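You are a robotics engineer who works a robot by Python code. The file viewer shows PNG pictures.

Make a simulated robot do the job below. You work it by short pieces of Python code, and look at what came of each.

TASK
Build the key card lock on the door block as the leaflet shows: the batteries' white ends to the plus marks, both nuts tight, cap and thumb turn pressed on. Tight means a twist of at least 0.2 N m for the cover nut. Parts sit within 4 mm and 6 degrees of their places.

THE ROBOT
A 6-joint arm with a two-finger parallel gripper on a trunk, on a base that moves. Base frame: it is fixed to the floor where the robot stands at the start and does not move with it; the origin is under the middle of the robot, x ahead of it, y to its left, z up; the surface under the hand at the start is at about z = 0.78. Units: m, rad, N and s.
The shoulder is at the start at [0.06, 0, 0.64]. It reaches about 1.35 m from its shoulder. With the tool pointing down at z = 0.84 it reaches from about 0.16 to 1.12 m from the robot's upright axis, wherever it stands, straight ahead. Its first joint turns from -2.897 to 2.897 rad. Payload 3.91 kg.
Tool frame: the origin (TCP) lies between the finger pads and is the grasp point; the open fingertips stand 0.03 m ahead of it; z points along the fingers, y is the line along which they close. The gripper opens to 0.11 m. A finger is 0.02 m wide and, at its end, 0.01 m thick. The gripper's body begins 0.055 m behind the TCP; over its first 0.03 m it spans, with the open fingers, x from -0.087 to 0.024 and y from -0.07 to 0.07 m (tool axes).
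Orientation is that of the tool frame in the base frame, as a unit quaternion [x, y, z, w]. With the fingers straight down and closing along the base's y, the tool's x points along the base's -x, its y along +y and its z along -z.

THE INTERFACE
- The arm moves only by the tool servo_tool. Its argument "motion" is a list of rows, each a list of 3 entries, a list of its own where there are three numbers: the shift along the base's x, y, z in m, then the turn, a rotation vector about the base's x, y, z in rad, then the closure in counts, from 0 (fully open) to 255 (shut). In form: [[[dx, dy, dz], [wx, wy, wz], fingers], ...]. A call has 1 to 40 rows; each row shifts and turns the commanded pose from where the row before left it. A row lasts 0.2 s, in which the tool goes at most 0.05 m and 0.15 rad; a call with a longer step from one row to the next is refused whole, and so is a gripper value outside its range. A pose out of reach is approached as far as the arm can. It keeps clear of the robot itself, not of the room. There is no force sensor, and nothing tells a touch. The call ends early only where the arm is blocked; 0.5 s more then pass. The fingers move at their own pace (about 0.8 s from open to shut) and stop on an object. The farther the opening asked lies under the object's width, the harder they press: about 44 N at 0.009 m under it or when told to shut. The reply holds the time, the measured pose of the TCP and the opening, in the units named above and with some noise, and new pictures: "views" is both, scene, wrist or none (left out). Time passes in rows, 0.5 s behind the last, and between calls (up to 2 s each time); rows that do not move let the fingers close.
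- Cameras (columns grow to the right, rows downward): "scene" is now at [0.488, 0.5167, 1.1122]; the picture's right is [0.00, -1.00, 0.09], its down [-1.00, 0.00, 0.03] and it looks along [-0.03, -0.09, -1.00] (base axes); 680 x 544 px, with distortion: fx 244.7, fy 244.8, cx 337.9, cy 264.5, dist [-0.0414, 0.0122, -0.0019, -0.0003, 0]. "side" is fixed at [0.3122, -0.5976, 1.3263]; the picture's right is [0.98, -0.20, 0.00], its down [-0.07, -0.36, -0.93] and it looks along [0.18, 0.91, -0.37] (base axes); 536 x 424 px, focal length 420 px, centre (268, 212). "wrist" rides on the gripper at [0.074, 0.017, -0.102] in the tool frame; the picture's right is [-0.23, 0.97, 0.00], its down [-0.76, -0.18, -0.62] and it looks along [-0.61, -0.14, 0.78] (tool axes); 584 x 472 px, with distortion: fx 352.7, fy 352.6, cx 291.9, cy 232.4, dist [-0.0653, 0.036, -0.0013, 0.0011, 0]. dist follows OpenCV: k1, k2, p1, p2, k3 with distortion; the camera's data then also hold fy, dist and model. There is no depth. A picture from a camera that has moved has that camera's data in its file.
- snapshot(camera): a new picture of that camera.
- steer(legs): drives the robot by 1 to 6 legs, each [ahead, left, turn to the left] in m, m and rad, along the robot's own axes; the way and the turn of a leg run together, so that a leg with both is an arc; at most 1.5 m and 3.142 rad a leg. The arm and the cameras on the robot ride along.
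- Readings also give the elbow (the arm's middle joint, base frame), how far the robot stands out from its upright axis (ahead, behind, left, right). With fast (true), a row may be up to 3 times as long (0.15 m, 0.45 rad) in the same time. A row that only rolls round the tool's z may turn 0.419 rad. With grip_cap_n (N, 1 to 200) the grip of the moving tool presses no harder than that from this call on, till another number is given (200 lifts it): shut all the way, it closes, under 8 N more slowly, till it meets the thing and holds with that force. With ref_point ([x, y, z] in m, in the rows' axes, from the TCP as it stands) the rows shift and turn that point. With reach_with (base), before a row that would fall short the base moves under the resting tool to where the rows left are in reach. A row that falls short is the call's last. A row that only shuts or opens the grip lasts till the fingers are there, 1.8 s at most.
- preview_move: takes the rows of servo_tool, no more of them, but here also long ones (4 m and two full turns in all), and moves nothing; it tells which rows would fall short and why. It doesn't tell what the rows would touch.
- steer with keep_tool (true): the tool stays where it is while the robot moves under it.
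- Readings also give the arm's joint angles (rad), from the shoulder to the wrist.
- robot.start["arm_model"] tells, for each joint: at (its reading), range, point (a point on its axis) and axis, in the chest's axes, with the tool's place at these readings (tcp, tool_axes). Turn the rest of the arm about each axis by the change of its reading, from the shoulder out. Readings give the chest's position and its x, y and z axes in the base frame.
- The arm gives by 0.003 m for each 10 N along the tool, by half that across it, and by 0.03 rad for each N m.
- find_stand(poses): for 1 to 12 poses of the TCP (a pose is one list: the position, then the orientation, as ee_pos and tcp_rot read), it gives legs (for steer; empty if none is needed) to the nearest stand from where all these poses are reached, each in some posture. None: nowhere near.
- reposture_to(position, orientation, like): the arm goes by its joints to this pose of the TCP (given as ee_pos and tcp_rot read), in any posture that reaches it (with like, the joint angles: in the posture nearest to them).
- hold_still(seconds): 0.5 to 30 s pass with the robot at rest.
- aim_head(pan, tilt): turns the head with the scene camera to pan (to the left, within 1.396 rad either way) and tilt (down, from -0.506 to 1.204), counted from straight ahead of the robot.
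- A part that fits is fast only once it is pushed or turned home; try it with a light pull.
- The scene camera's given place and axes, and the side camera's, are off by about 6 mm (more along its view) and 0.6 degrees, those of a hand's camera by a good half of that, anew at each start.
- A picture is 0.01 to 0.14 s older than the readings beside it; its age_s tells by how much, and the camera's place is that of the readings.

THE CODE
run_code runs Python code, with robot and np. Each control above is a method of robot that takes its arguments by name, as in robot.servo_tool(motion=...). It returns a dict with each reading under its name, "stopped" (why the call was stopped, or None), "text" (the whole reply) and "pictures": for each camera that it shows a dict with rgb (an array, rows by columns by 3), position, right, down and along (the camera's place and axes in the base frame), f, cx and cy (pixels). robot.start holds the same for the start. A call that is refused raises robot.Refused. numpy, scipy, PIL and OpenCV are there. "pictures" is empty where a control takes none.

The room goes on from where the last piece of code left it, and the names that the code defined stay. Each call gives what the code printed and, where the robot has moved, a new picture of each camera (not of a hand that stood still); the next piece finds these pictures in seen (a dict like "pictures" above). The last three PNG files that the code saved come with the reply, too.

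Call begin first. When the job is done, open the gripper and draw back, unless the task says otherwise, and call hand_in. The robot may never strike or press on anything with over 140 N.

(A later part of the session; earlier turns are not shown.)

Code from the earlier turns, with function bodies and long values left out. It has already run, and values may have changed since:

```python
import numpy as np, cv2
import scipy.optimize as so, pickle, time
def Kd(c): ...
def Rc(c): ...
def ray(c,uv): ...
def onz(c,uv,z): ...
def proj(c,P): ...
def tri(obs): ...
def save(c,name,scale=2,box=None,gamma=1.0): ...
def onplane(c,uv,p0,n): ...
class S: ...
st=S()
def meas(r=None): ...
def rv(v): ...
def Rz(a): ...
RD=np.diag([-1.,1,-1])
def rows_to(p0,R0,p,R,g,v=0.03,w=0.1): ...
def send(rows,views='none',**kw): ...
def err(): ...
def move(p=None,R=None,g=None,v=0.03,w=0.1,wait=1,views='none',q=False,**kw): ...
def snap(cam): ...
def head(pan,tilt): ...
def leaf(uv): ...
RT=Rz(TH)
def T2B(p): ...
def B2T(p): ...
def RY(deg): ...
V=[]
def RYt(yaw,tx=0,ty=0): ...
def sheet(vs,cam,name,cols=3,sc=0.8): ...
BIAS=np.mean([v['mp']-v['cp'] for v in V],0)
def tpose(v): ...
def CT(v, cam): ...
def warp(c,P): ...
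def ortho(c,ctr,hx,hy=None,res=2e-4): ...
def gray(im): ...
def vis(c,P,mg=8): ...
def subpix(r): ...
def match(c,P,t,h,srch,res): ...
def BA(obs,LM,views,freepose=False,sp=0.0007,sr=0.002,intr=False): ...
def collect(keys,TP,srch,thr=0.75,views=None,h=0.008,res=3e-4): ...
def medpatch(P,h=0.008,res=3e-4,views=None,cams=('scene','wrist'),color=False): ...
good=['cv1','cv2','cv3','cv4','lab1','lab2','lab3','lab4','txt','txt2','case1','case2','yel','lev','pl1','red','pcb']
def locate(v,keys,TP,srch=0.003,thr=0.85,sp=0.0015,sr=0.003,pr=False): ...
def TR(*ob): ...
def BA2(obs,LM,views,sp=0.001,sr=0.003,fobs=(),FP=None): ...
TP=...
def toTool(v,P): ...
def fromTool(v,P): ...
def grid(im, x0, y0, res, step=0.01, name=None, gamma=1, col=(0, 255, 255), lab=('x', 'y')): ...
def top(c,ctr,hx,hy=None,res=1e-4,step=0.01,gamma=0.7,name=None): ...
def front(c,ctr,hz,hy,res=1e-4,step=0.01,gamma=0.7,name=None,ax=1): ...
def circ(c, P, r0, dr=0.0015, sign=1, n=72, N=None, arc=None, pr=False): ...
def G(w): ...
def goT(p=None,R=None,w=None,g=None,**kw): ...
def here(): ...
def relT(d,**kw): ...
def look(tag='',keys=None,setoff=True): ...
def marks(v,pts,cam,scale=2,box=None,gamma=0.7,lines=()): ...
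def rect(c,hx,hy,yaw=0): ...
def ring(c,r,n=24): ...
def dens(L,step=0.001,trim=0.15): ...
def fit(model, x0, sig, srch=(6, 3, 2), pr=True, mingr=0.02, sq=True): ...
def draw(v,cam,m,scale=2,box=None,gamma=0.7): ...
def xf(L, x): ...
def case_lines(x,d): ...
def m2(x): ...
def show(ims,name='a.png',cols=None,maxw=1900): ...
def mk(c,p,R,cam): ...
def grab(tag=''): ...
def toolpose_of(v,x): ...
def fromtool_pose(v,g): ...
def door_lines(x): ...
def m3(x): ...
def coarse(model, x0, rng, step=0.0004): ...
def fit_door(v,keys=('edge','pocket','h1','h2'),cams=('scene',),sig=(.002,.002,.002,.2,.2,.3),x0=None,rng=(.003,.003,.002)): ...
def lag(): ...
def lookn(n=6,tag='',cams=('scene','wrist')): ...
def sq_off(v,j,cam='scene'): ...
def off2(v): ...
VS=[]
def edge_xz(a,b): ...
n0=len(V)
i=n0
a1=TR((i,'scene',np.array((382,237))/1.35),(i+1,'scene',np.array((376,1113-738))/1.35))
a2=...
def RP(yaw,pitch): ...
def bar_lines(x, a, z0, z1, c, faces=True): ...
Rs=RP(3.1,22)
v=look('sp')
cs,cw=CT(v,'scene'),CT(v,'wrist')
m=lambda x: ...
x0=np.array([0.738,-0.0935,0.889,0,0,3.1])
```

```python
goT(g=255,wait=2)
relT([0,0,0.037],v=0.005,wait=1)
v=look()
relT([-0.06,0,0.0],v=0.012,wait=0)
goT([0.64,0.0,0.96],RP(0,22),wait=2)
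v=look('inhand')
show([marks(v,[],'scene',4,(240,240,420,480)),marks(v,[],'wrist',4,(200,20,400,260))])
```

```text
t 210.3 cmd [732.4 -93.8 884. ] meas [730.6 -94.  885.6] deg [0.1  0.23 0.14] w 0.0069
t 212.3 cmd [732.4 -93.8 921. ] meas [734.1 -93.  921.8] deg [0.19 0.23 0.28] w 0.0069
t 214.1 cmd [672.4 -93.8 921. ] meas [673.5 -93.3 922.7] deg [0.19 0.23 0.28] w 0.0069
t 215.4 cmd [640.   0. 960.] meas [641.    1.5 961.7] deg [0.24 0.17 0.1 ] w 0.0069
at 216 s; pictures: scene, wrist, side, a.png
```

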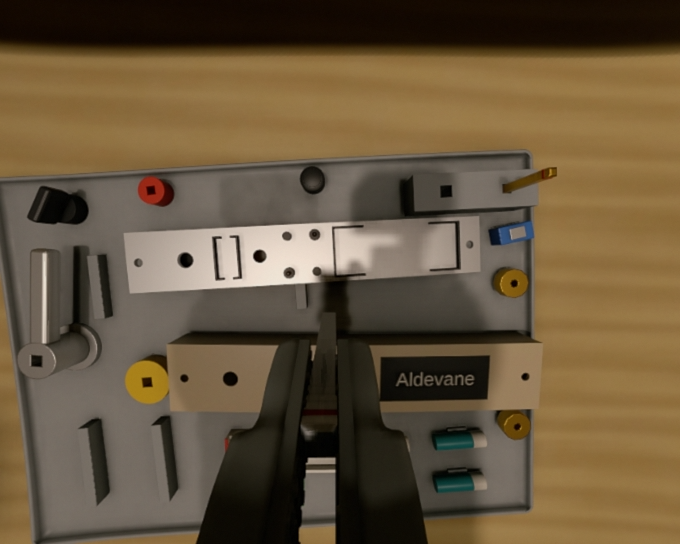

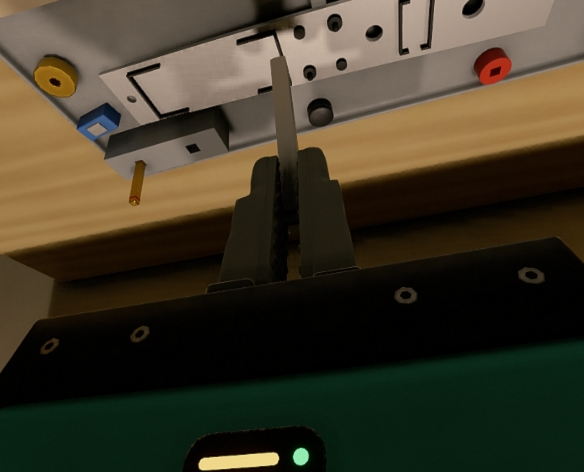

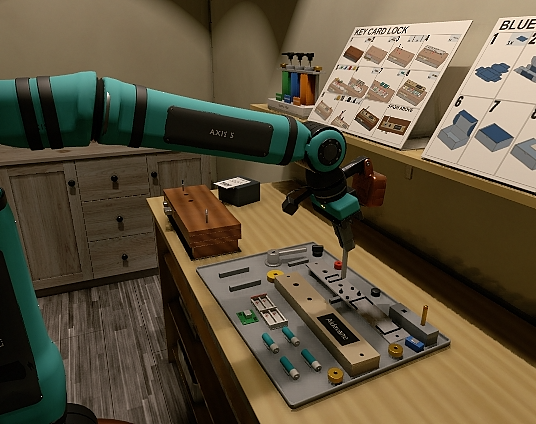

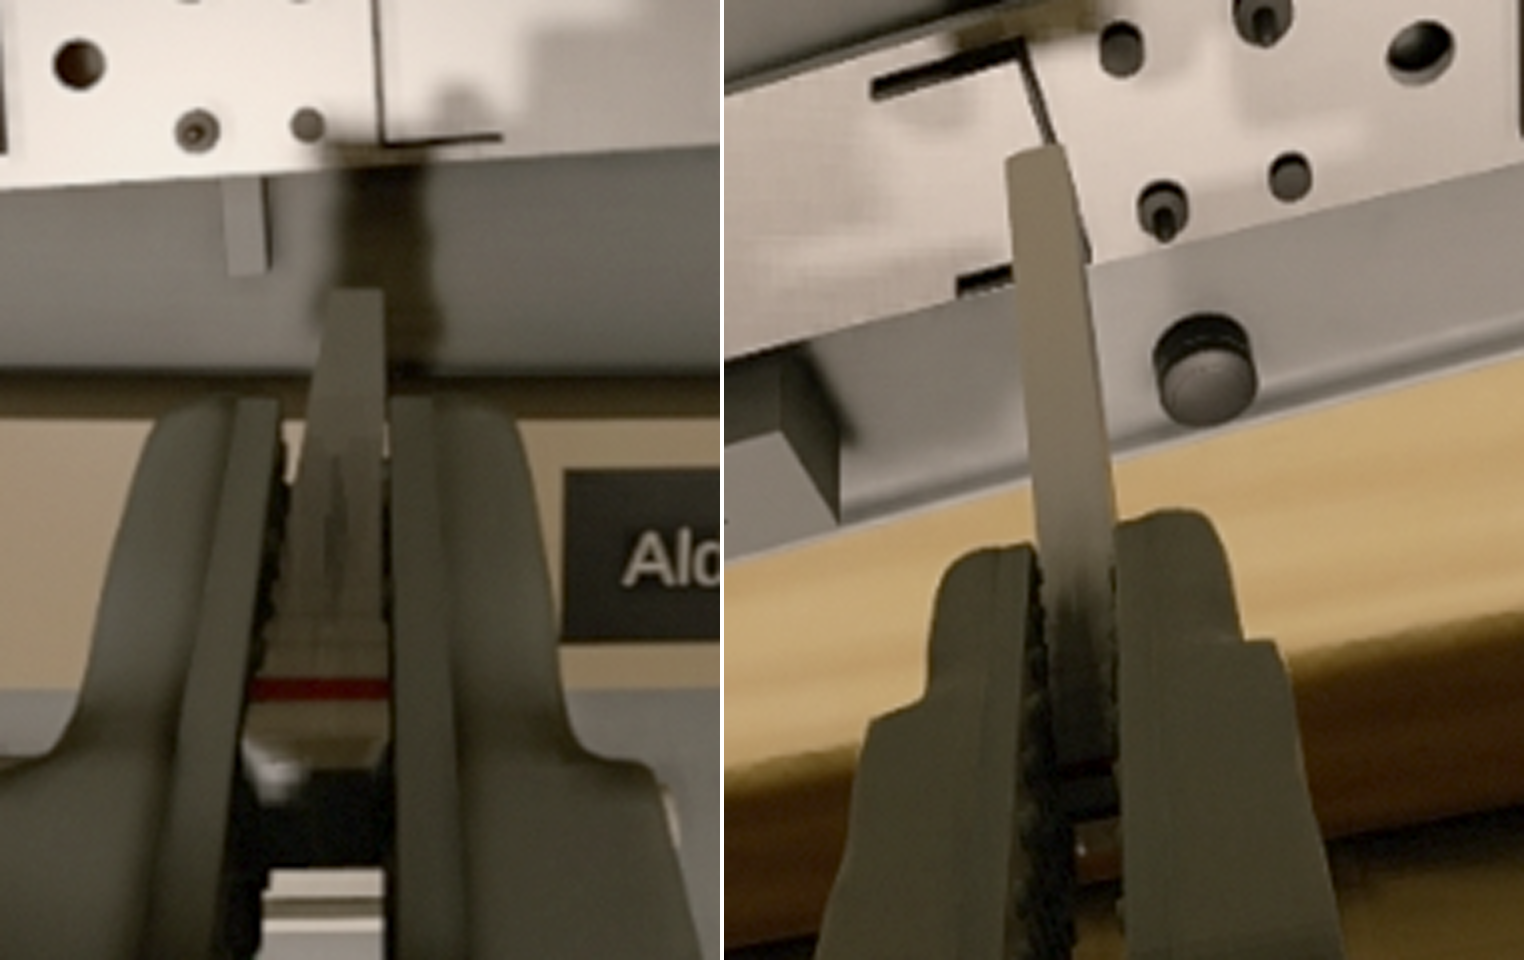

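```python
def ptfit(f,x0,sig,pr=True):
    x0=np.array(x0,float); sig=np.array(sig,float)
    sol=so.least_squares(lambda y:np.r_[np.ravel([(proj(c,P)-uv)/0.5 for c,P,uv in f(x0+y*sig)]),y],np.zeros(len(x0)))
    x=x0+sol.x*sig
    if pr: print('pt res',np.round(sol.fun[:-len(x0)]*0.5,1),'x',np.round(x,4))
    return x
def px(a,b,sc,box,dx=0,dy=0): return np.array([(a-dx+0.5)/sc-0.5+box[0],(b-dy+0.5)/sc-0.5+box[1]])
cs,cw=CT(v,'scene'),CT(v,'wrist'); a=0.004
def f(x):
    X=lambda p:xf([p],x)[0]
    return [(cs,X([a,a,0]),px(329,290,4,(240,240))),(cs,X([a,-a,0]),px(382,290,4,(240,240))),(cw,X([-a,-a,0]),px(1006,158,4,(200,20),724)),(cw,X([-a,a,0]),px(1062,146,4,(200,20),724)),
            (cs,X([a,a,x[6]]),px(251,689,4,(240,240))),(cs,X([a,-a,x[6]]),px(389,690,4,(240,240))),(cw,X([-a,0,x[6]]),px(1085,768,4,(200,20),724))]
xs=ptfit(f,[0.6456,0,0.867,0,0,0,0.092],[.005,.005,.005,1,2,.3,.005])
def msp(x):
    return bar_lines(x,a,0.002,0.055,cs)+bar_lines(x,a,0.002,0.055,cw)+[(cs,xf([[a,a,0],[a,-a,0]],x)),(cw,xf([[-a,a,0],[-a,-a,0]],x))]
print(toolpose_of(v,xs)); gsp=toolpose_of(v,xs)
goT([0.52,0.4,1.03],RP(-0.3,22),wait=0,v=0.035)
st.off=np.array([0,0,0.001])
goT([0.4545,0.648,1.02],wait=0)
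goT([0.4545,0.648,0.975],wait=2,v=0.008)
v=look('ins'); xs1=fromtool_pose(v,gsp)
x,mm=fit_door(v,keys=('h1','h2','edge'),cams=('scene','wrist')); cs,cw=CT(v,'scene'),CT(v,'wrist')
print('tip',xs1,'hole',xf([[0,0.032,0]],x))
show([draw(v,'scene',mm+msp(xs1),4,(230,230,430,430),0.5),draw(v,'wrist',mm+msp(xs1),4,(180,0,400,200),0.5)])
```

```text
pt res [ 0.2  0.  -0.1 -0.  -0.5  0.4  0.5 -0.4  0.8  0.4  0.4 -0.2  1.9 -0.2] x [ 0.6462  0.0003  0.8637  0.4717 -0.2412  0.1729  0.0949]
(array([0.0303, 0.0003, 0.0916]), array([[-0.9288, -0.0003, -0.3707],
       [ 0.003 ,  1.    , -0.0082],
       [ 0.3707, -0.0088, -0.9287]]))
t 219.2 cmd [ 520.  400. 1030.] meas [ 521.   403.  1032.4] deg [0.24 0.19 0.38] w 0.0069
t 221.6 cmd [ 454.5  648.  1020. ] meas [ 458.3  650.7 1022.6] deg [0.24 0.19 0.38] w 0.0069
t 223.2 cmd [454.5 648.  975. ] meas [455.  647.6 977.8] deg [0.24 0.19 0.38] w 0.0069
fit n 255 med px 0.22 inl 0.81 x [ 0.4602  0.6166  0.8654 -0.1057 -0.0796 -0.69  ]
tip [ 0.4607  0.6482  0.8787  0.4711 -0.2425 -0.1271] hole [[0.4606 0.6486 0.8653]]
at 224 s; pictures: scene, wrist, side, a.png
```

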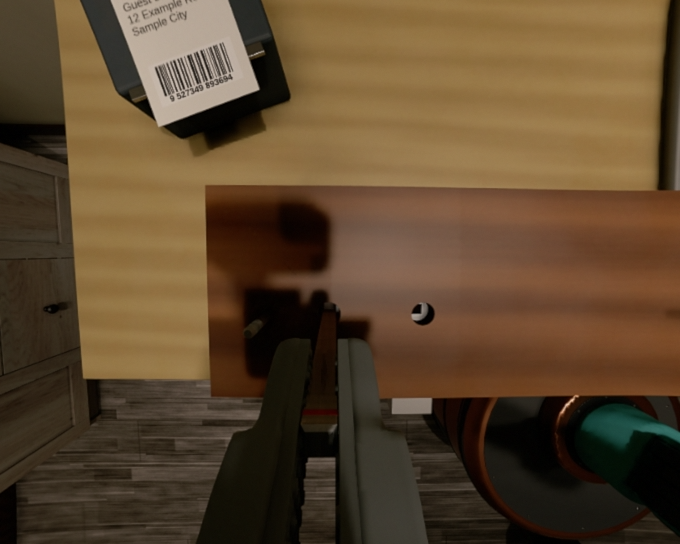

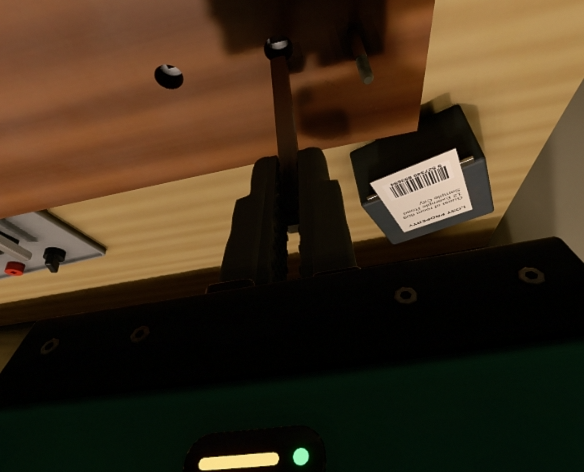

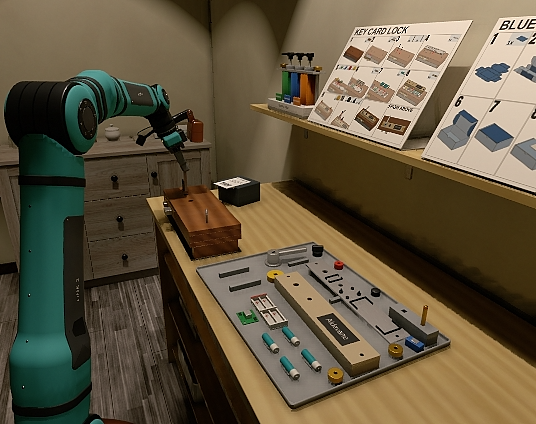

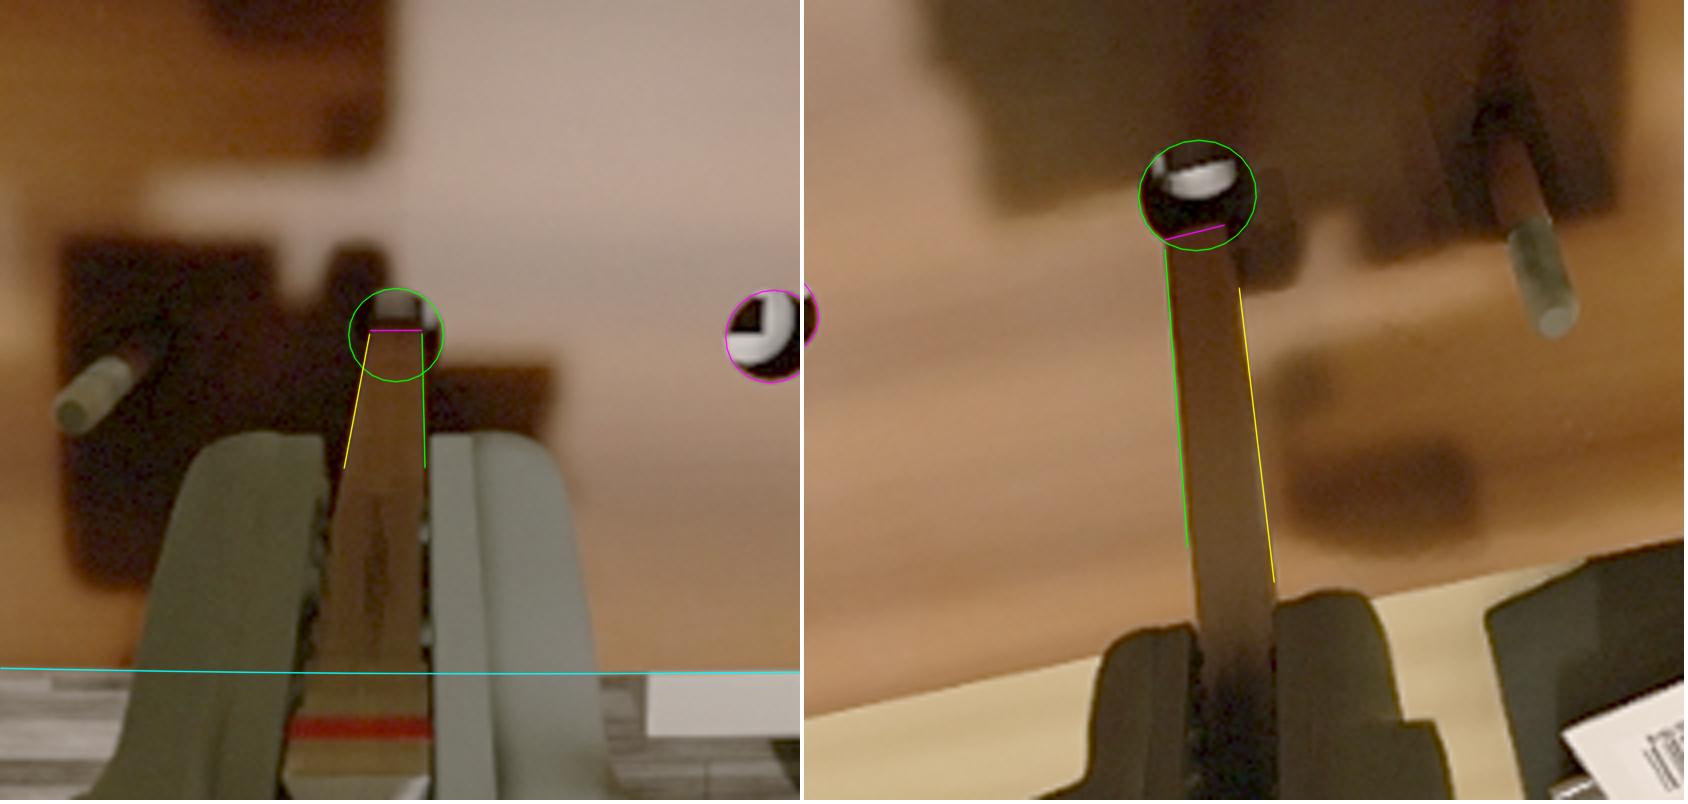

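```python
def align(errf,tol=0.0003,n=6,gain=1.0):
    # errf(v) -> wanted shift (x,y,z); corrects x,y only
    for it in range(n):
        v=look(); e=errf(v); print('   err mm',np.round(np.array(e)*1e3,2))
        if max(abs(e[0]),abs(e[1]))<tol: return v,e,True
        if max(abs(e[0]),abs(e[1]))>0.005: print('too far'); return v,e,False
        if it<n-1: relT([e[0]*gain,e[1]*gain,0],wait=1,q=True)
    return v,e,False
def e_sp(v,hy=0.032):
    x,mm=fit_door(v,keys=('h1','h2','edge'),cams=('scene','wrist')); v['mm']=mm
    return xf([[0,hy,-0.0145]],x)[0]-fromtool_pose(v,gsp)[:3]
relT([0,0.0003,-0.022],v=0.005,wait=2)
v,e,ok=align(e_sp)
if ok:
    relT([0,0,e[2]-0.004],v=0.002,wait=2); v=look(); e=e_sp(v); print(e*1e3)
cs,cw=CT(v,'scene'),CT(v,'wrist'); xs1=fromtool_pose(v,gsp)
show([draw(v,'scene',v['mm']+msp(xs1),4,(230,260,430,460),0.5),draw(v,'wrist',v['mm']+msp(xs1),4,(180,0,400,200),0.5)])
```

```text
t 225.0 cmd [454.5 648.3 953. ] meas [456.6 649.  955. ] deg [0.24 0.19 0.38] w 0.0069
fit n 260 med px 0.27 inl 0.75 x [ 0.4597  0.6161  0.8668  0.4241  0.0515 -0.2678]
   err mm [-0.84 -0.37 -4.13]
fit n 262 med px 0.19 inl 0.87 x [ 0.4601  0.6159  0.8661 -0.0475 -0.1712 -0.6904]
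   err mm [ 0.67 -0.32 -5.15]
fit n 261 med px 0.26 inl 0.75 x [ 0.4593  0.6158  0.8663  0.4196  0.0666 -0.1837]
   err mm [-1.18  0.11 -4.71]
fit n 262 med px 0.24 inl 0.83 x [ 0.4601  0.6163  0.8661 -0.0555 -0.0576 -0.7284]
   err mm [ 1.16  0.38 -5.1 ]
fit n 257 med px 0.28 inl 0.75 x [ 0.4597  0.6171  0.8664  0.5478  0.0934 -0.2147]
   err mm [-0.73  0.88 -4.45]
fit n 257 med px 0.19 inl 0.91 x [ 0.4602  0.6171  0.8657  0.0061 -0.2059 -0.7066]
   err mm [ 0.89 -0.11 -5.53]
at 230 s; pictures: scene, wrist, side, a.png
```

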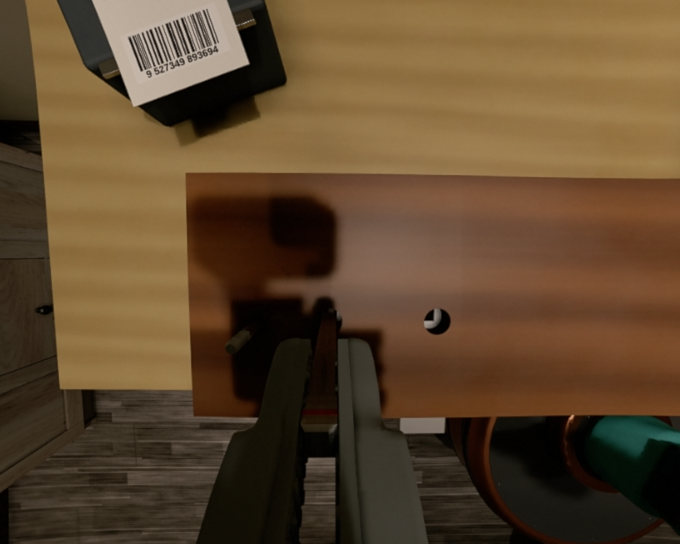

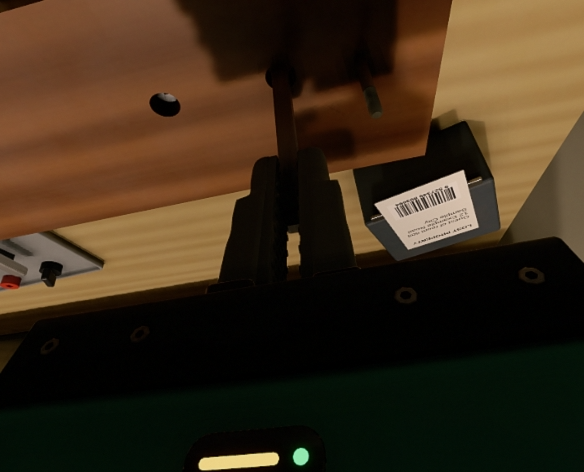

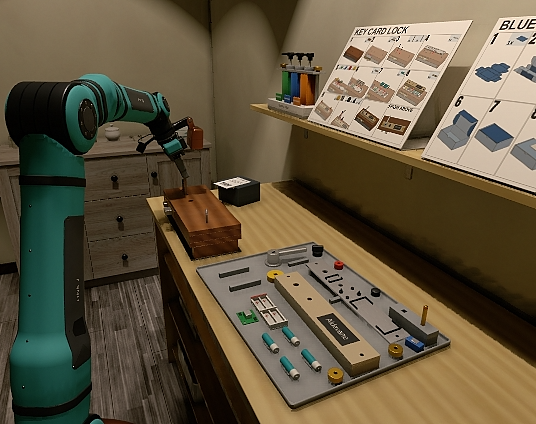

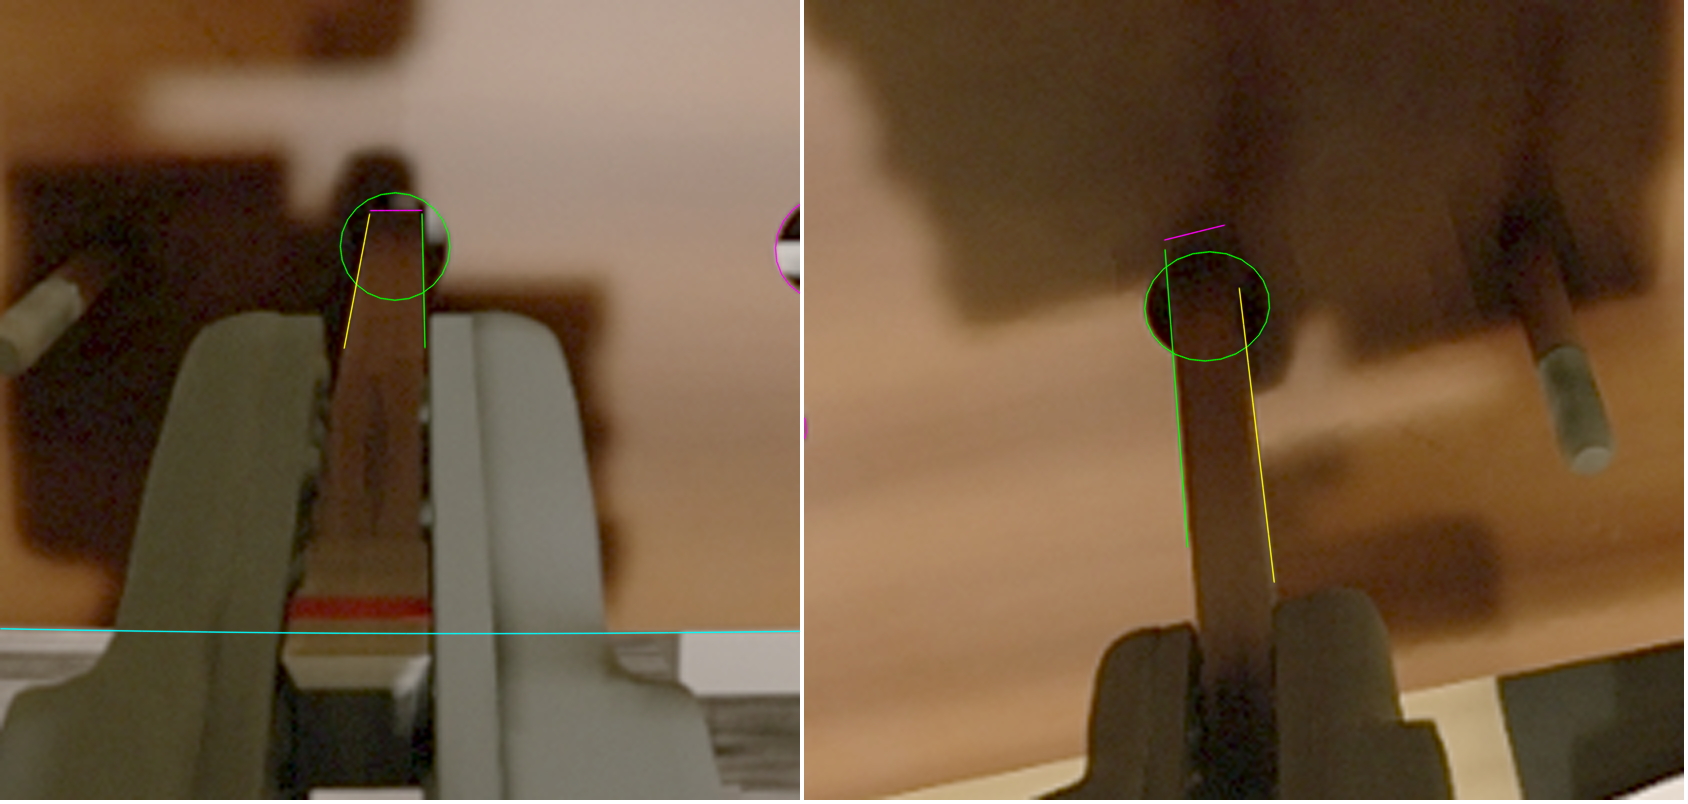

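```python
DD=[-0.06,0.085,0.113,-0.267]
def door_lines(x,D=None):
    f,b,l,r_=DD if D is None else D
    return dict(h1=xf(ring([0,0.032,0],0.008),x),h2=xf(ring([0,-0.032,0],0.008),x),edge=xf([[f,0.11,0],[f,0.04,0],[f,-0.03,0],[f,-0.1,0],[f,-0.18,0],[f,-0.26,0]],x),
      back=xf([[b,0.11,0],[b,0.04,0],[b,-0.03,0],[b,-0.1,0],[b,-0.18,0],[b,-0.26,0]],x),left=xf([[f,l,0],[0.01,l,0],[b,l,0]],x),right=xf([[f,r_,0],[0.01,r_,0],[b,r_,0]],x))
for vv in [V[37],V[38],V[39],V[-1],V[-2]]:
    cc=[CT(vv,'scene'),CT(vv,'wrist')]
    m=lambda x:[(c,L) for c in cc for k,L in door_lines(x[:6],x[6:]).items()]
    x=fit(m,np.r_[0.460,0.616,0.8665,0,0,-0.4,DD],[.002,.002,.002,.3,.3,.5,.001,.001,.001,.001],srch=(6,4,3,2,2))
```

```text
fit n 772 med px 0.25 inl 0.84 x [ 0.4609  0.6157  0.8665  0.1623 -0.3041 -0.123  -0.0625  0.0851  0.114  -0.2688]
fit n 619 med px 0.22 inl 0.95 x [ 0.459   0.6146  0.8668 -0.1747 -0.1814 -0.1649 -0.0608  0.0851  0.1144 -0.267 ]
fit n 590 med px 0.24 inl 0.97 x [ 0.4606  0.6159  0.8675  0.2066  1.0217  0.0644 -0.0606  0.081   0.1138 -0.2695]
fit n 579 med px 0.01 inl 0.93 x [ 0.4602  0.6171  0.8656 -0.051  -0.2648 -0.6468 -0.0601  0.0852  0.1143 -0.267 ]
fit n 577 med px 0.02 inl 0.91 x [ 0.4601  0.617   0.8659 -0.0675 -0.2747 -0.6742 -0.0602  0.0852  0.1143 -0.267 ]
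at 230 s; pictures: none, as the robot has not moved
```

```python
DD=[-0.0601,0.0852,0.1143,-0.267]
def fit(model,x0,sig,srch=(6,3,2),pr=True,mingr=0.02,xs=None):
    x0=np.array(x0,float); x=x0.copy() if xs is None else np.array(xs,float); sig=np.array(sig,float)
    m0=model(x); W=[]
    for c,L in m0:
        w=[]; d=[]
        for j in range(len(L)-1):
            n=max(1,min(25,int(np.linalg.norm(np.array(L[j+1])-L[j])/0.0007)))
            for t in ([0.5] if n==1 else np.linspace(0.12,0.88,n)):
                a=np.zeros(len(L)); a[j]=1-t; a[j+1]=t; w.append(a); a=np.zeros(len(L)); a[j]=-1; a[j+1]=1; d.append(a)
        W.append((np.array(w),np.array(d)))
    FI={}
    for sr in srch:
        tg=[]
        for (c,L),(w,d) in zip(model(x),W):
            P=w@L; Tn=d@L; Tn/=np.linalg.norm(Tn,axis=1,keepdims=True); uv=proj(c,P); t=proj(c,P+1e-4*Tn)-uv; t/=np.linalg.norm(t,axis=1,keepdims=True)+1e-12
            nn=np.c_[-t[:,1],t[:,0]]; ss=np.arange(-sr-1,sr+1.01,0.25); H,Wd=c['rgb'].shape[:2]
            if id(c['rgb']) not in FI: FI[id(c['rgb'])]=cv2.GaussianBlur(c['rgb'].astype(np.float32),(0,0),0.6)
            im=FI[id(c['rgb'])]; acc=0
            for o in (-1,0,1):
                q=(uv[:,None]+nn[:,None]*ss[None,:,None]+o*t[:,None]).astype(np.float32); acc=acc+cv2.remap(im,q[...,0],q[...,1],cv2.INTER_CUBIC)
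            acc/=3; g=np.linalg.norm(acc[:,8:]-acc[:,:-8],axis=2)*0.5+np.linalg.norm(acc[:,6:-2]-acc[:,2:-6],axis=2); g/=(acc.mean((1,2))[:,None]+15)
            s2=ss[4:-4]; pk=np.zeros_like(g); pk[:,1:-1]=g[:,1:-1]*((g[:,1:-1]>=g[:,2:])&(g[:,1:-1]>=g[:,:-2]))
            j=(pk*np.exp(-0.5*(s2/(1.0*sr))**2)).argmax(1); I=np.arange(len(j)); ok=(pk[I,j]>mingr)&(uv[:,0]>3)&(uv[:,0]<Wd-4)&(uv[:,1]>3)&(uv[:,1]<H-4)
            if 'occ' in c: ok&=c['occ'][np.clip(uv[:,1].astype(int),0,H-1),np.clip(uv[:,0].astype(int),0,Wd-1)]>0
            j=np.clip(j,1,len(s2)-2); den=g[I,j-1]-2*g[I,j]+g[I,j+1]; sub=np.clip(0.5*(g[I,j-1]-g[I,j+1])/np.where(den<0,den,-1e9),-1,1)*0.25
            tg.append((uv+nn*(s2[j]+sub)[:,None],nn,ok))
        sc=max(0.5,sr/4)
        def res(y):
            return np.concatenate([(((proj(c,w@L)-u)*nn).sum(1)[ok]) for (c,L),(w,d),(u,nn,ok) in zip(model(x0+y*sig),W,tg)])
        y=(x-x0)/sig; r0=res(y); J=np.array([(res(y+1e-3*e_)-r0)/1e-3 for e_ in np.eye(len(y))]).T; dy=np.zeros(len(y))
        for k in range(15):
            wt=1/(1+((r0+J@dy)/(sc*(3 if k<3 else 1)))**2)/0.7**2
            dy=np.linalg.solve(J.T@(J*wt[:,None])+np.eye(len(y)),-J.T@(wt*r0)-y)
        x=x0+(y+dy)*sig; e=abs(r0+J@dy)
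    fit.q=(len(e),np.median(e) if len(e) else 9,(e<0.7).mean() if len(e) else 0)
    if pr: print('fit n',len(e),'med px',np.round(fit.q[1],2),'inl',np.round(fit.q[2],2),'x',np.round(x,4))
    return x
def occ_mask(v,cam):
    # pixels not covered by fingers or body
    c=CT(v,cam); H,W=c['rgb'].shape[:2]; m=np.ones((H,W),np.uint8); h=v['w']/2
    for s_ in (1,-1):
        for z0,z1,th in [(0.0305,0.004,0.0125),(0.006,-0.028 if cam=='scene' else -0.055,0.0185)]:
            P=np.array([[x,s_*y,z] for x in(-0.0105,0.0105) for y in(h-0.0005,h+th) for z in np.linspace(z0,z1,5)])
            Q=fromTool(v,P); Q=Q[(Q-c['position'])@c['along']>0.012]
            uv=np.clip(proj(c,Q),-2000,2500); cv2.fillConvexPoly(m,cv2.convexHull(uv.astype(np.int32)),0)
    if cam=='wrist': cv2.fillPoly(m,[np.array([(0,350),(30,316),(555,232),(584,258),(584,472),(0,472)])],0)
    return cv2.erode(m,np.ones((5,5),np.uint8))
def CO(v,cam):
    c=CT(v,cam); c['occ']=occ_mask(v,cam); return c
def look(tag='',keys=None,setoff=True):
    v=grab(tag); v['p']=st.p+BIAS+T2B(st.off); v['R']=v['mR'].copy()
    if keys:
        x=locate(v,keys,TP,pr=True)
        if x is not None and setoff: st.off=B2T(x[:3])
    return v
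xd=np.array([0.460,0.616,0.8662,0,0,-0.25])
def fit_door(v,keys=('h1','h2','edge','back','left','right'),cams=('scene','wrist'),sig=(.002,.002,.002,.2,.2,.3),x0=None,rng=(.003,.003,.002),pr=True):
    cc=[CO(v,cam) for cam in cams]
    m=lambda x:[(c,door_lines(x)[k]) for c in cc for k in keys]
    x=coarse(m,xd if x0 is None else x0,rng,0.0006); x=fit(m,x,sig,srch=(5,3,2,2),pr=pr); return x,m(x)
def e_sp(v,hy=0.032):
    x,mm=fit_door(v); v['mm']=mm
    return xf([[0,hy,-0.0145]],x)[0]-fromtool_pose(v,gsp)[:3]
v,e,ok=align(e_sp,gain=0.8)
if ok:
    relT([0,0,e[2]-0.004],v=0.002,wait=2); v=look(); e=e_sp(v); print(e*1e3)
cs,cw=CT(v,'scene'),CT(v,'wrist'); xs1=fromtool_pose(v,gsp)
show([draw(v,'scene',v['mm']+msp(xs1),4,(230,260,430,460),0.5),draw(v,'wrist',v['mm']+msp(xs1),4,(180,0,400,200),0.5)])
```

```text
fit n 508 med px 0.14 inl 0.96 x [ 0.4601  0.6175  0.8654  0.1642 -0.0672 -0.2792]
   err mm [ 0.85 -0.11 -5.67]
fit n 498 med px 0.13 inl 0.94 x [ 0.4597  0.6168  0.8659  0.1704 -0.0779 -0.2853]
   err mm [-0.21 -0.7  -5.22]
fit n 498 med px 0.13 inl 0.94 x [ 0.4596  0.6163  0.8659  0.1757 -0.0732 -0.2897]
   err mm [-0.18 -0.7  -5.19]
fit n 500 med px 0.14 inl 0.96 x [ 0.4593  0.617   0.8657  0.186  -0.058  -0.2771]
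   err mm [-0.33  0.6  -5.42]
fit n 506 med px 0.14 inl 0.96 x [ 0.4599  0.6167  0.8663  0.1694 -0.0692 -0.2759]
   err mm [ 0.56 -0.2  -4.75]
fit n 507 med px 0.13 inl 0.97 x [ 0.4602  0.6168  0.866   0.1723 -0.0738 -0.2806]
   err mm [ 0.41  0.1  -5.06]
at 234 s; pictures: scene, wrist, side, a.png
```

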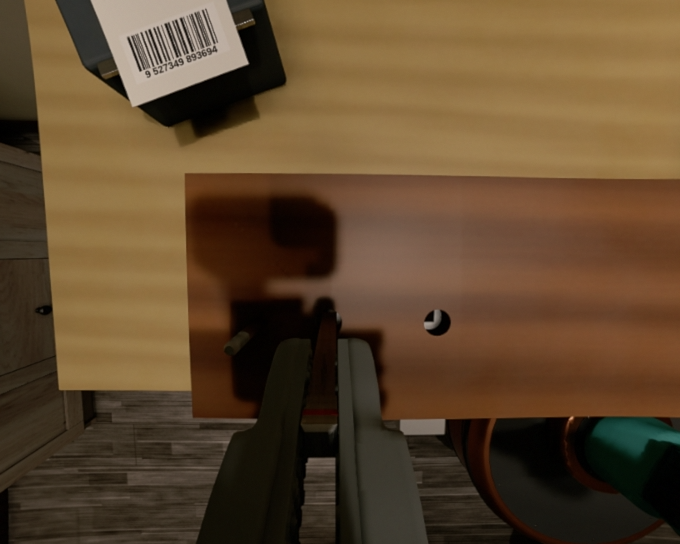

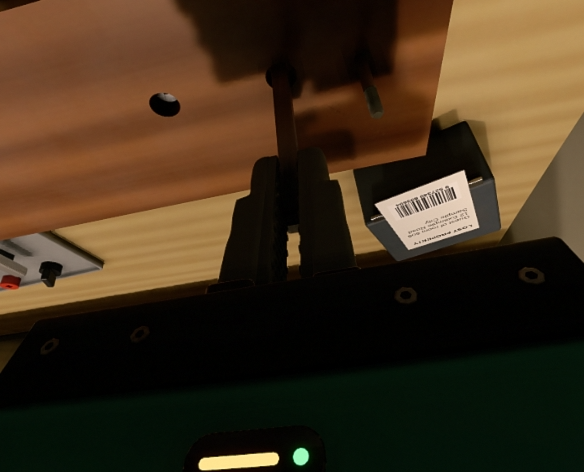

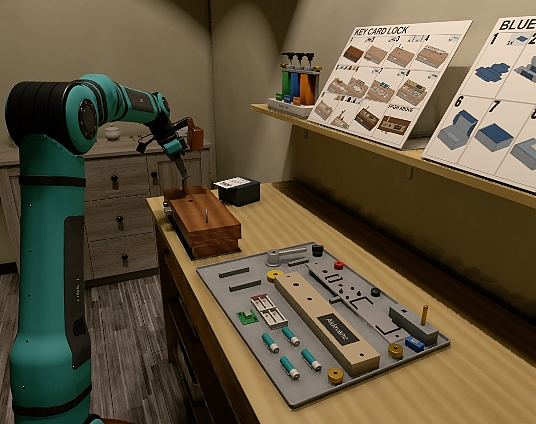

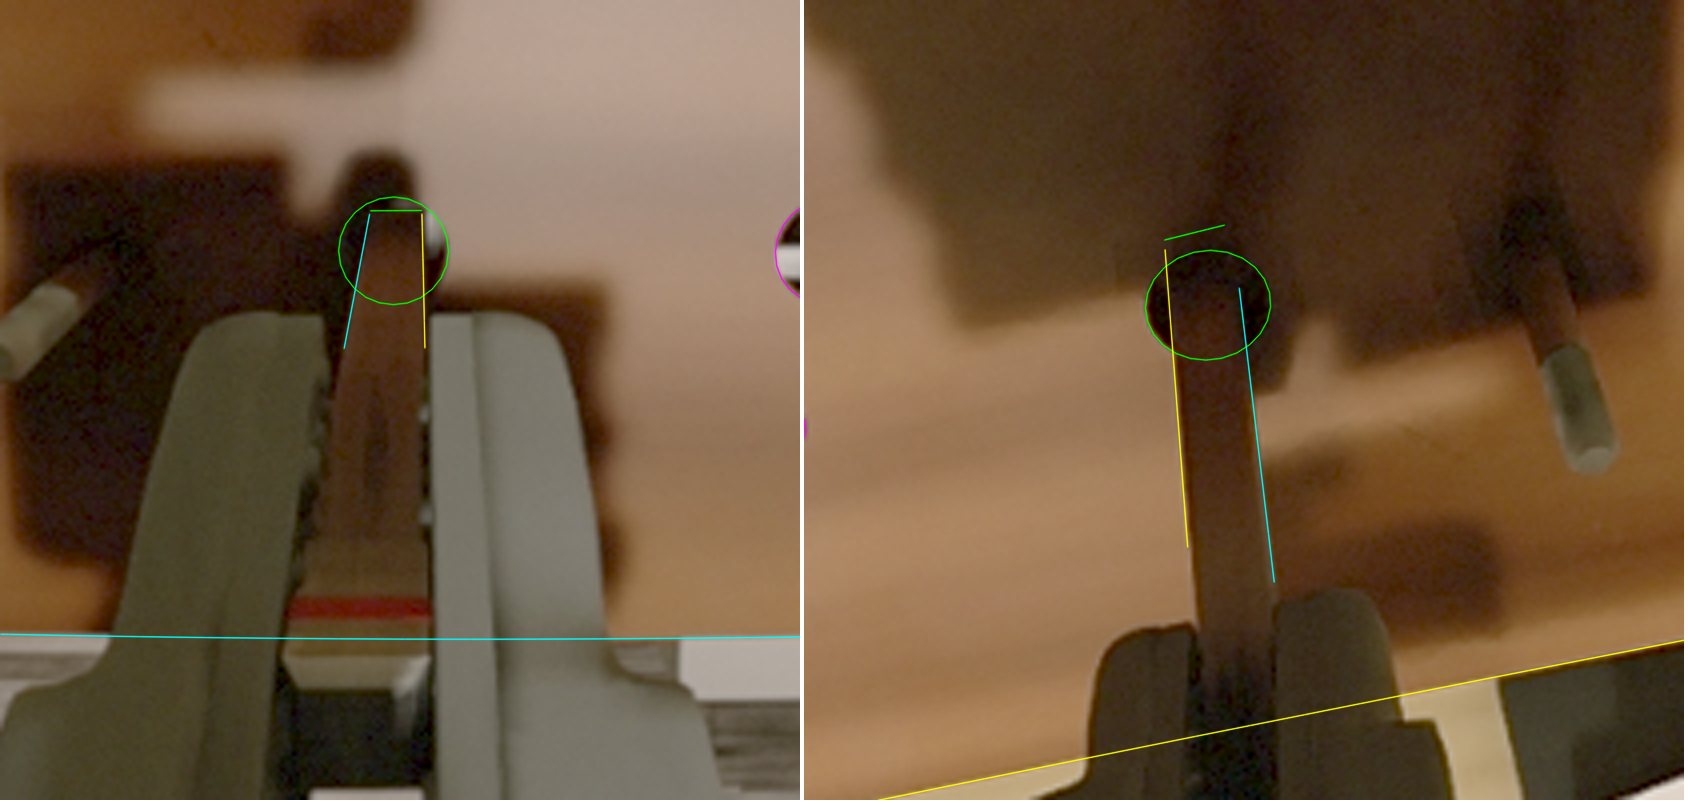

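```python
def descend(errf,steps,v_=0.002,maxlag=0.002,e0=None):
    # lowers by the steps; errf(v)[2] must grow by as much; stops when it lags
    v=look(); e=errf(v) if e0 is None else e0; z=e[2]
    for d in steps:
        relT([0,0,-d],v=v_,wait=2,q=True); z+=d; v=look(); e=errf(v); lg=z-e[2]
        print('   down %.1f: err mm'%(d*1e3),np.round(np.array(e)*1e3,2),'lag %.1f'%(lg*1e3),'w',v['w'])
        if lg>maxlag: print('   BLOCKED'); return v,e,False
    return v,e,True
def e_sp(v,hy=0.032):
    x,mm=fit_door(v,pr=False,rng=(.003,.003,.005)); v['mm']=mm
    return xf([[0,hy,-0.0145]],x)[0]-fromtool_pose(v,gsp)[:3]
relT([0.0002,0,0],wait=0,q=True)
v,e,ok=descend(e_sp,[0.008,0.005,0.006])
cs,cw=CT(v,'scene'),CT(v,'wrist'); xs1=fromtool_pose(v,gsp)
show([draw(v,'scene',v['mm']+msp(xs1),4,(230,260,430,460),0.5),draw(v,'wrist',v['mm']+msp(xs1),4,(180,0,400,200),0.5)])
```

```text
down 8.0: err mm [-0.72 -0.26  2.44] lag 0.5 w 0.0069
   down 5.0: err mm [-0.12  0.36  7.81] lag 0.2 w 0.0069
   down 6.0: err mm [-0.43 -0.03 13.58] lag 0.4 w 0.0069
at 239 s; pictures: scene, wrist, side, a.png
```

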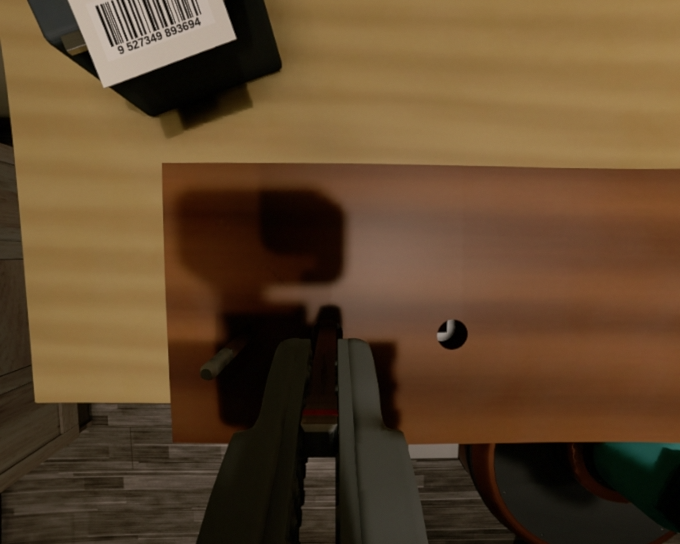

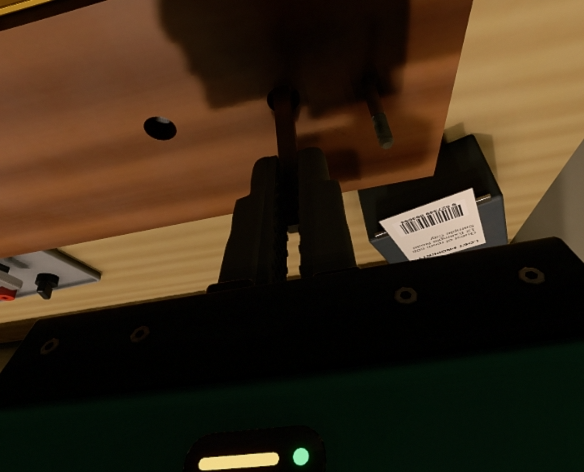

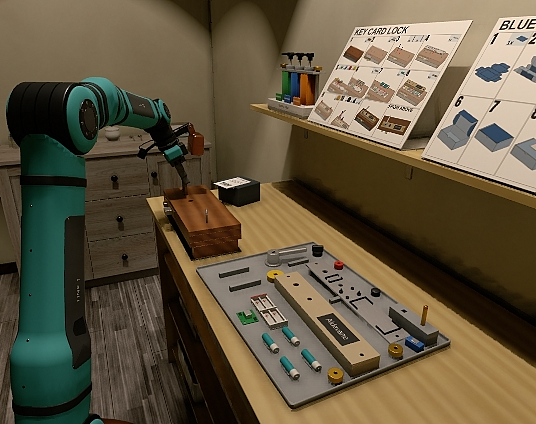

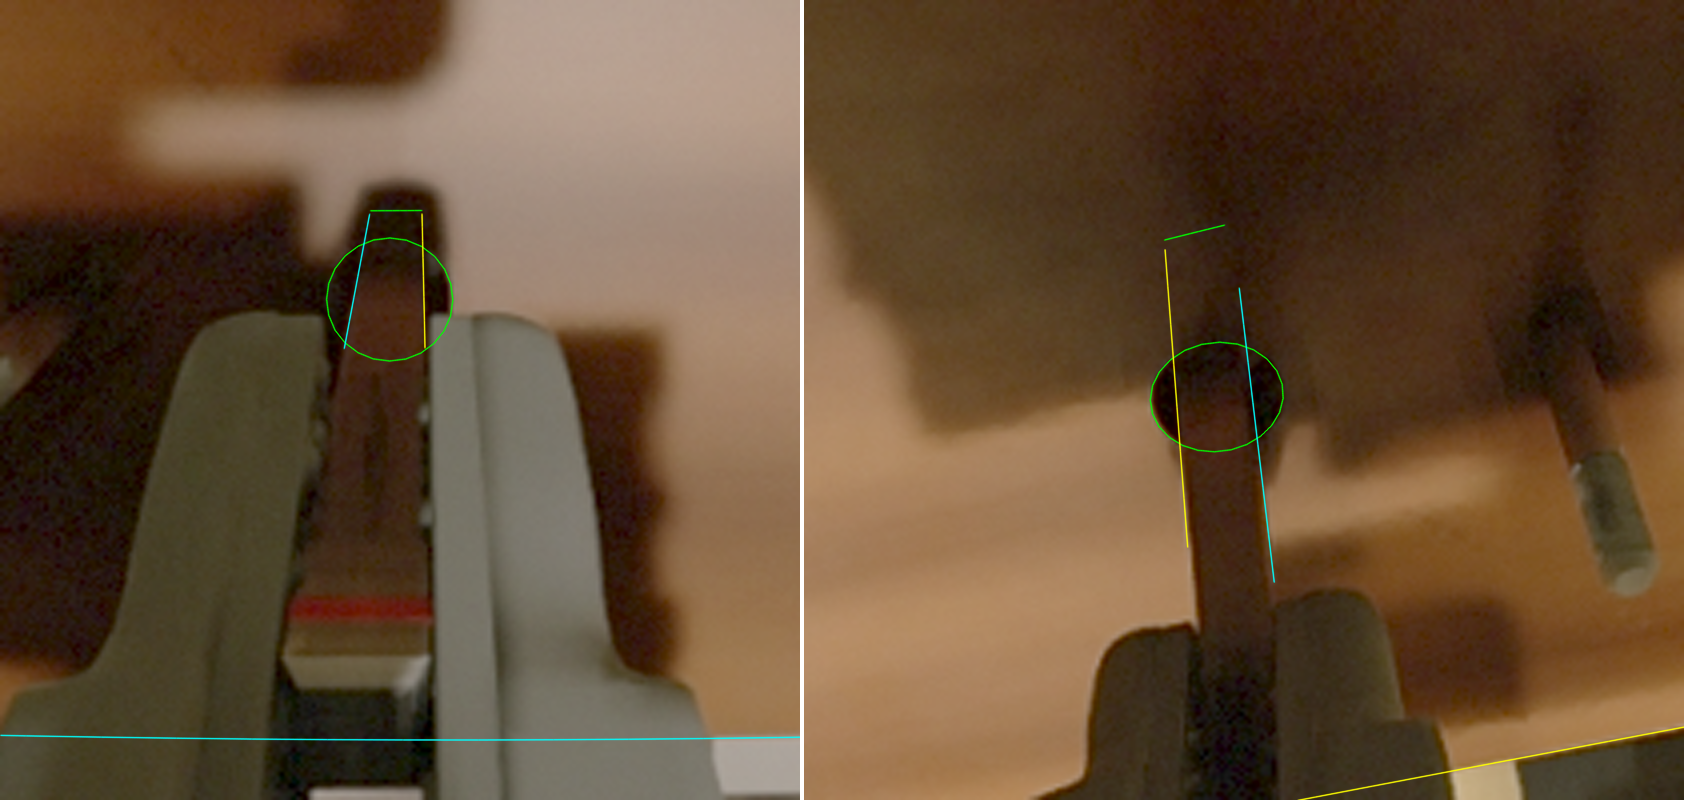

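```python
v,e,ok=descend(e_sp,[0.002,0.002,0.002],maxlag=0.0012)
va=v
```

```text
down 2.0: err mm [-0.52 -0.63 14.29] lag 1.3 w 0.0069
   BLOCKED
at 240 s; pictures: scene, wrist, side
```

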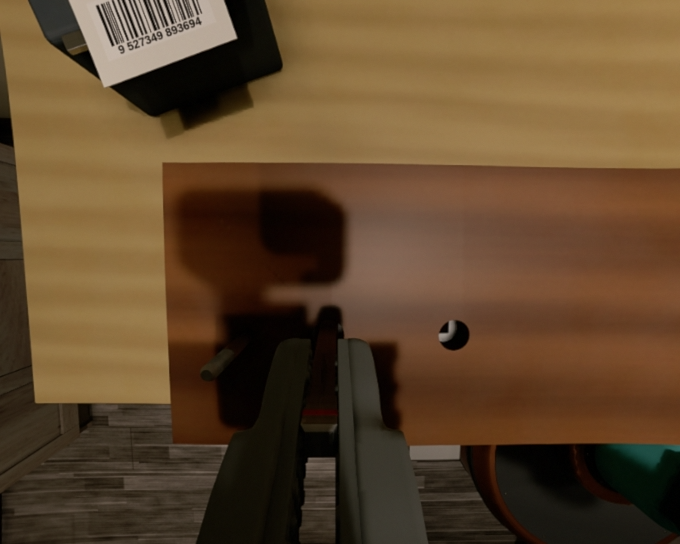

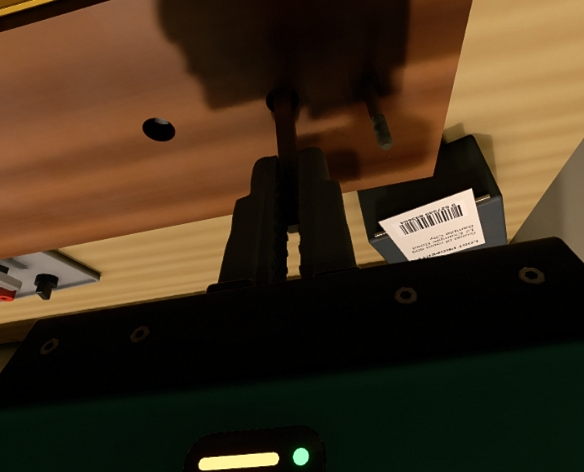

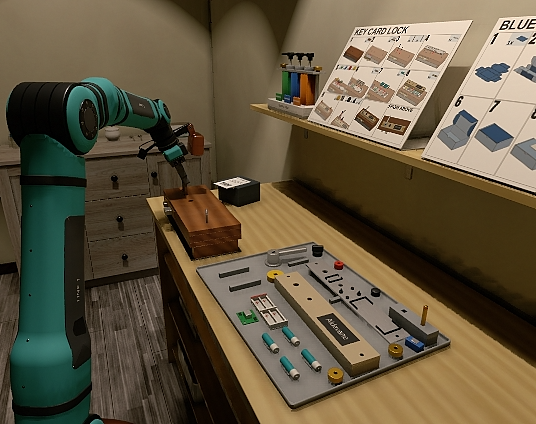

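```python
v,e,ok=descend(e_sp,[0.002],maxlag=0.0012)
relT([0,0,0.002],wait=1)
va=look(); goT(w=0.024,wait=2); vb=look()
show([marks(v,[],cam,3,(230,260,430,480) if cam=='scene' else (180,60,400,280),0.5) for v in (va,vb) for cam in ('scene','wrist')],cols=2)
```

```text
down 2.0: err mm [-0.45 -0.62 14.3 ] lag 2.0 w 0.0069
   BLOCKED
t 242.2 cmd [454.3 648.1 932. ] meas [455.8 648.9 935.8] deg [0.35 0.16 0.42] w 0.0069
t 243.5 cmd [454.3 648.1 932. ] meas [455.3 648.8 934.3] deg [0.41 0.06 0.07] w 0.0239
at 244 s; pictures: scene, wrist, side, a.png
```

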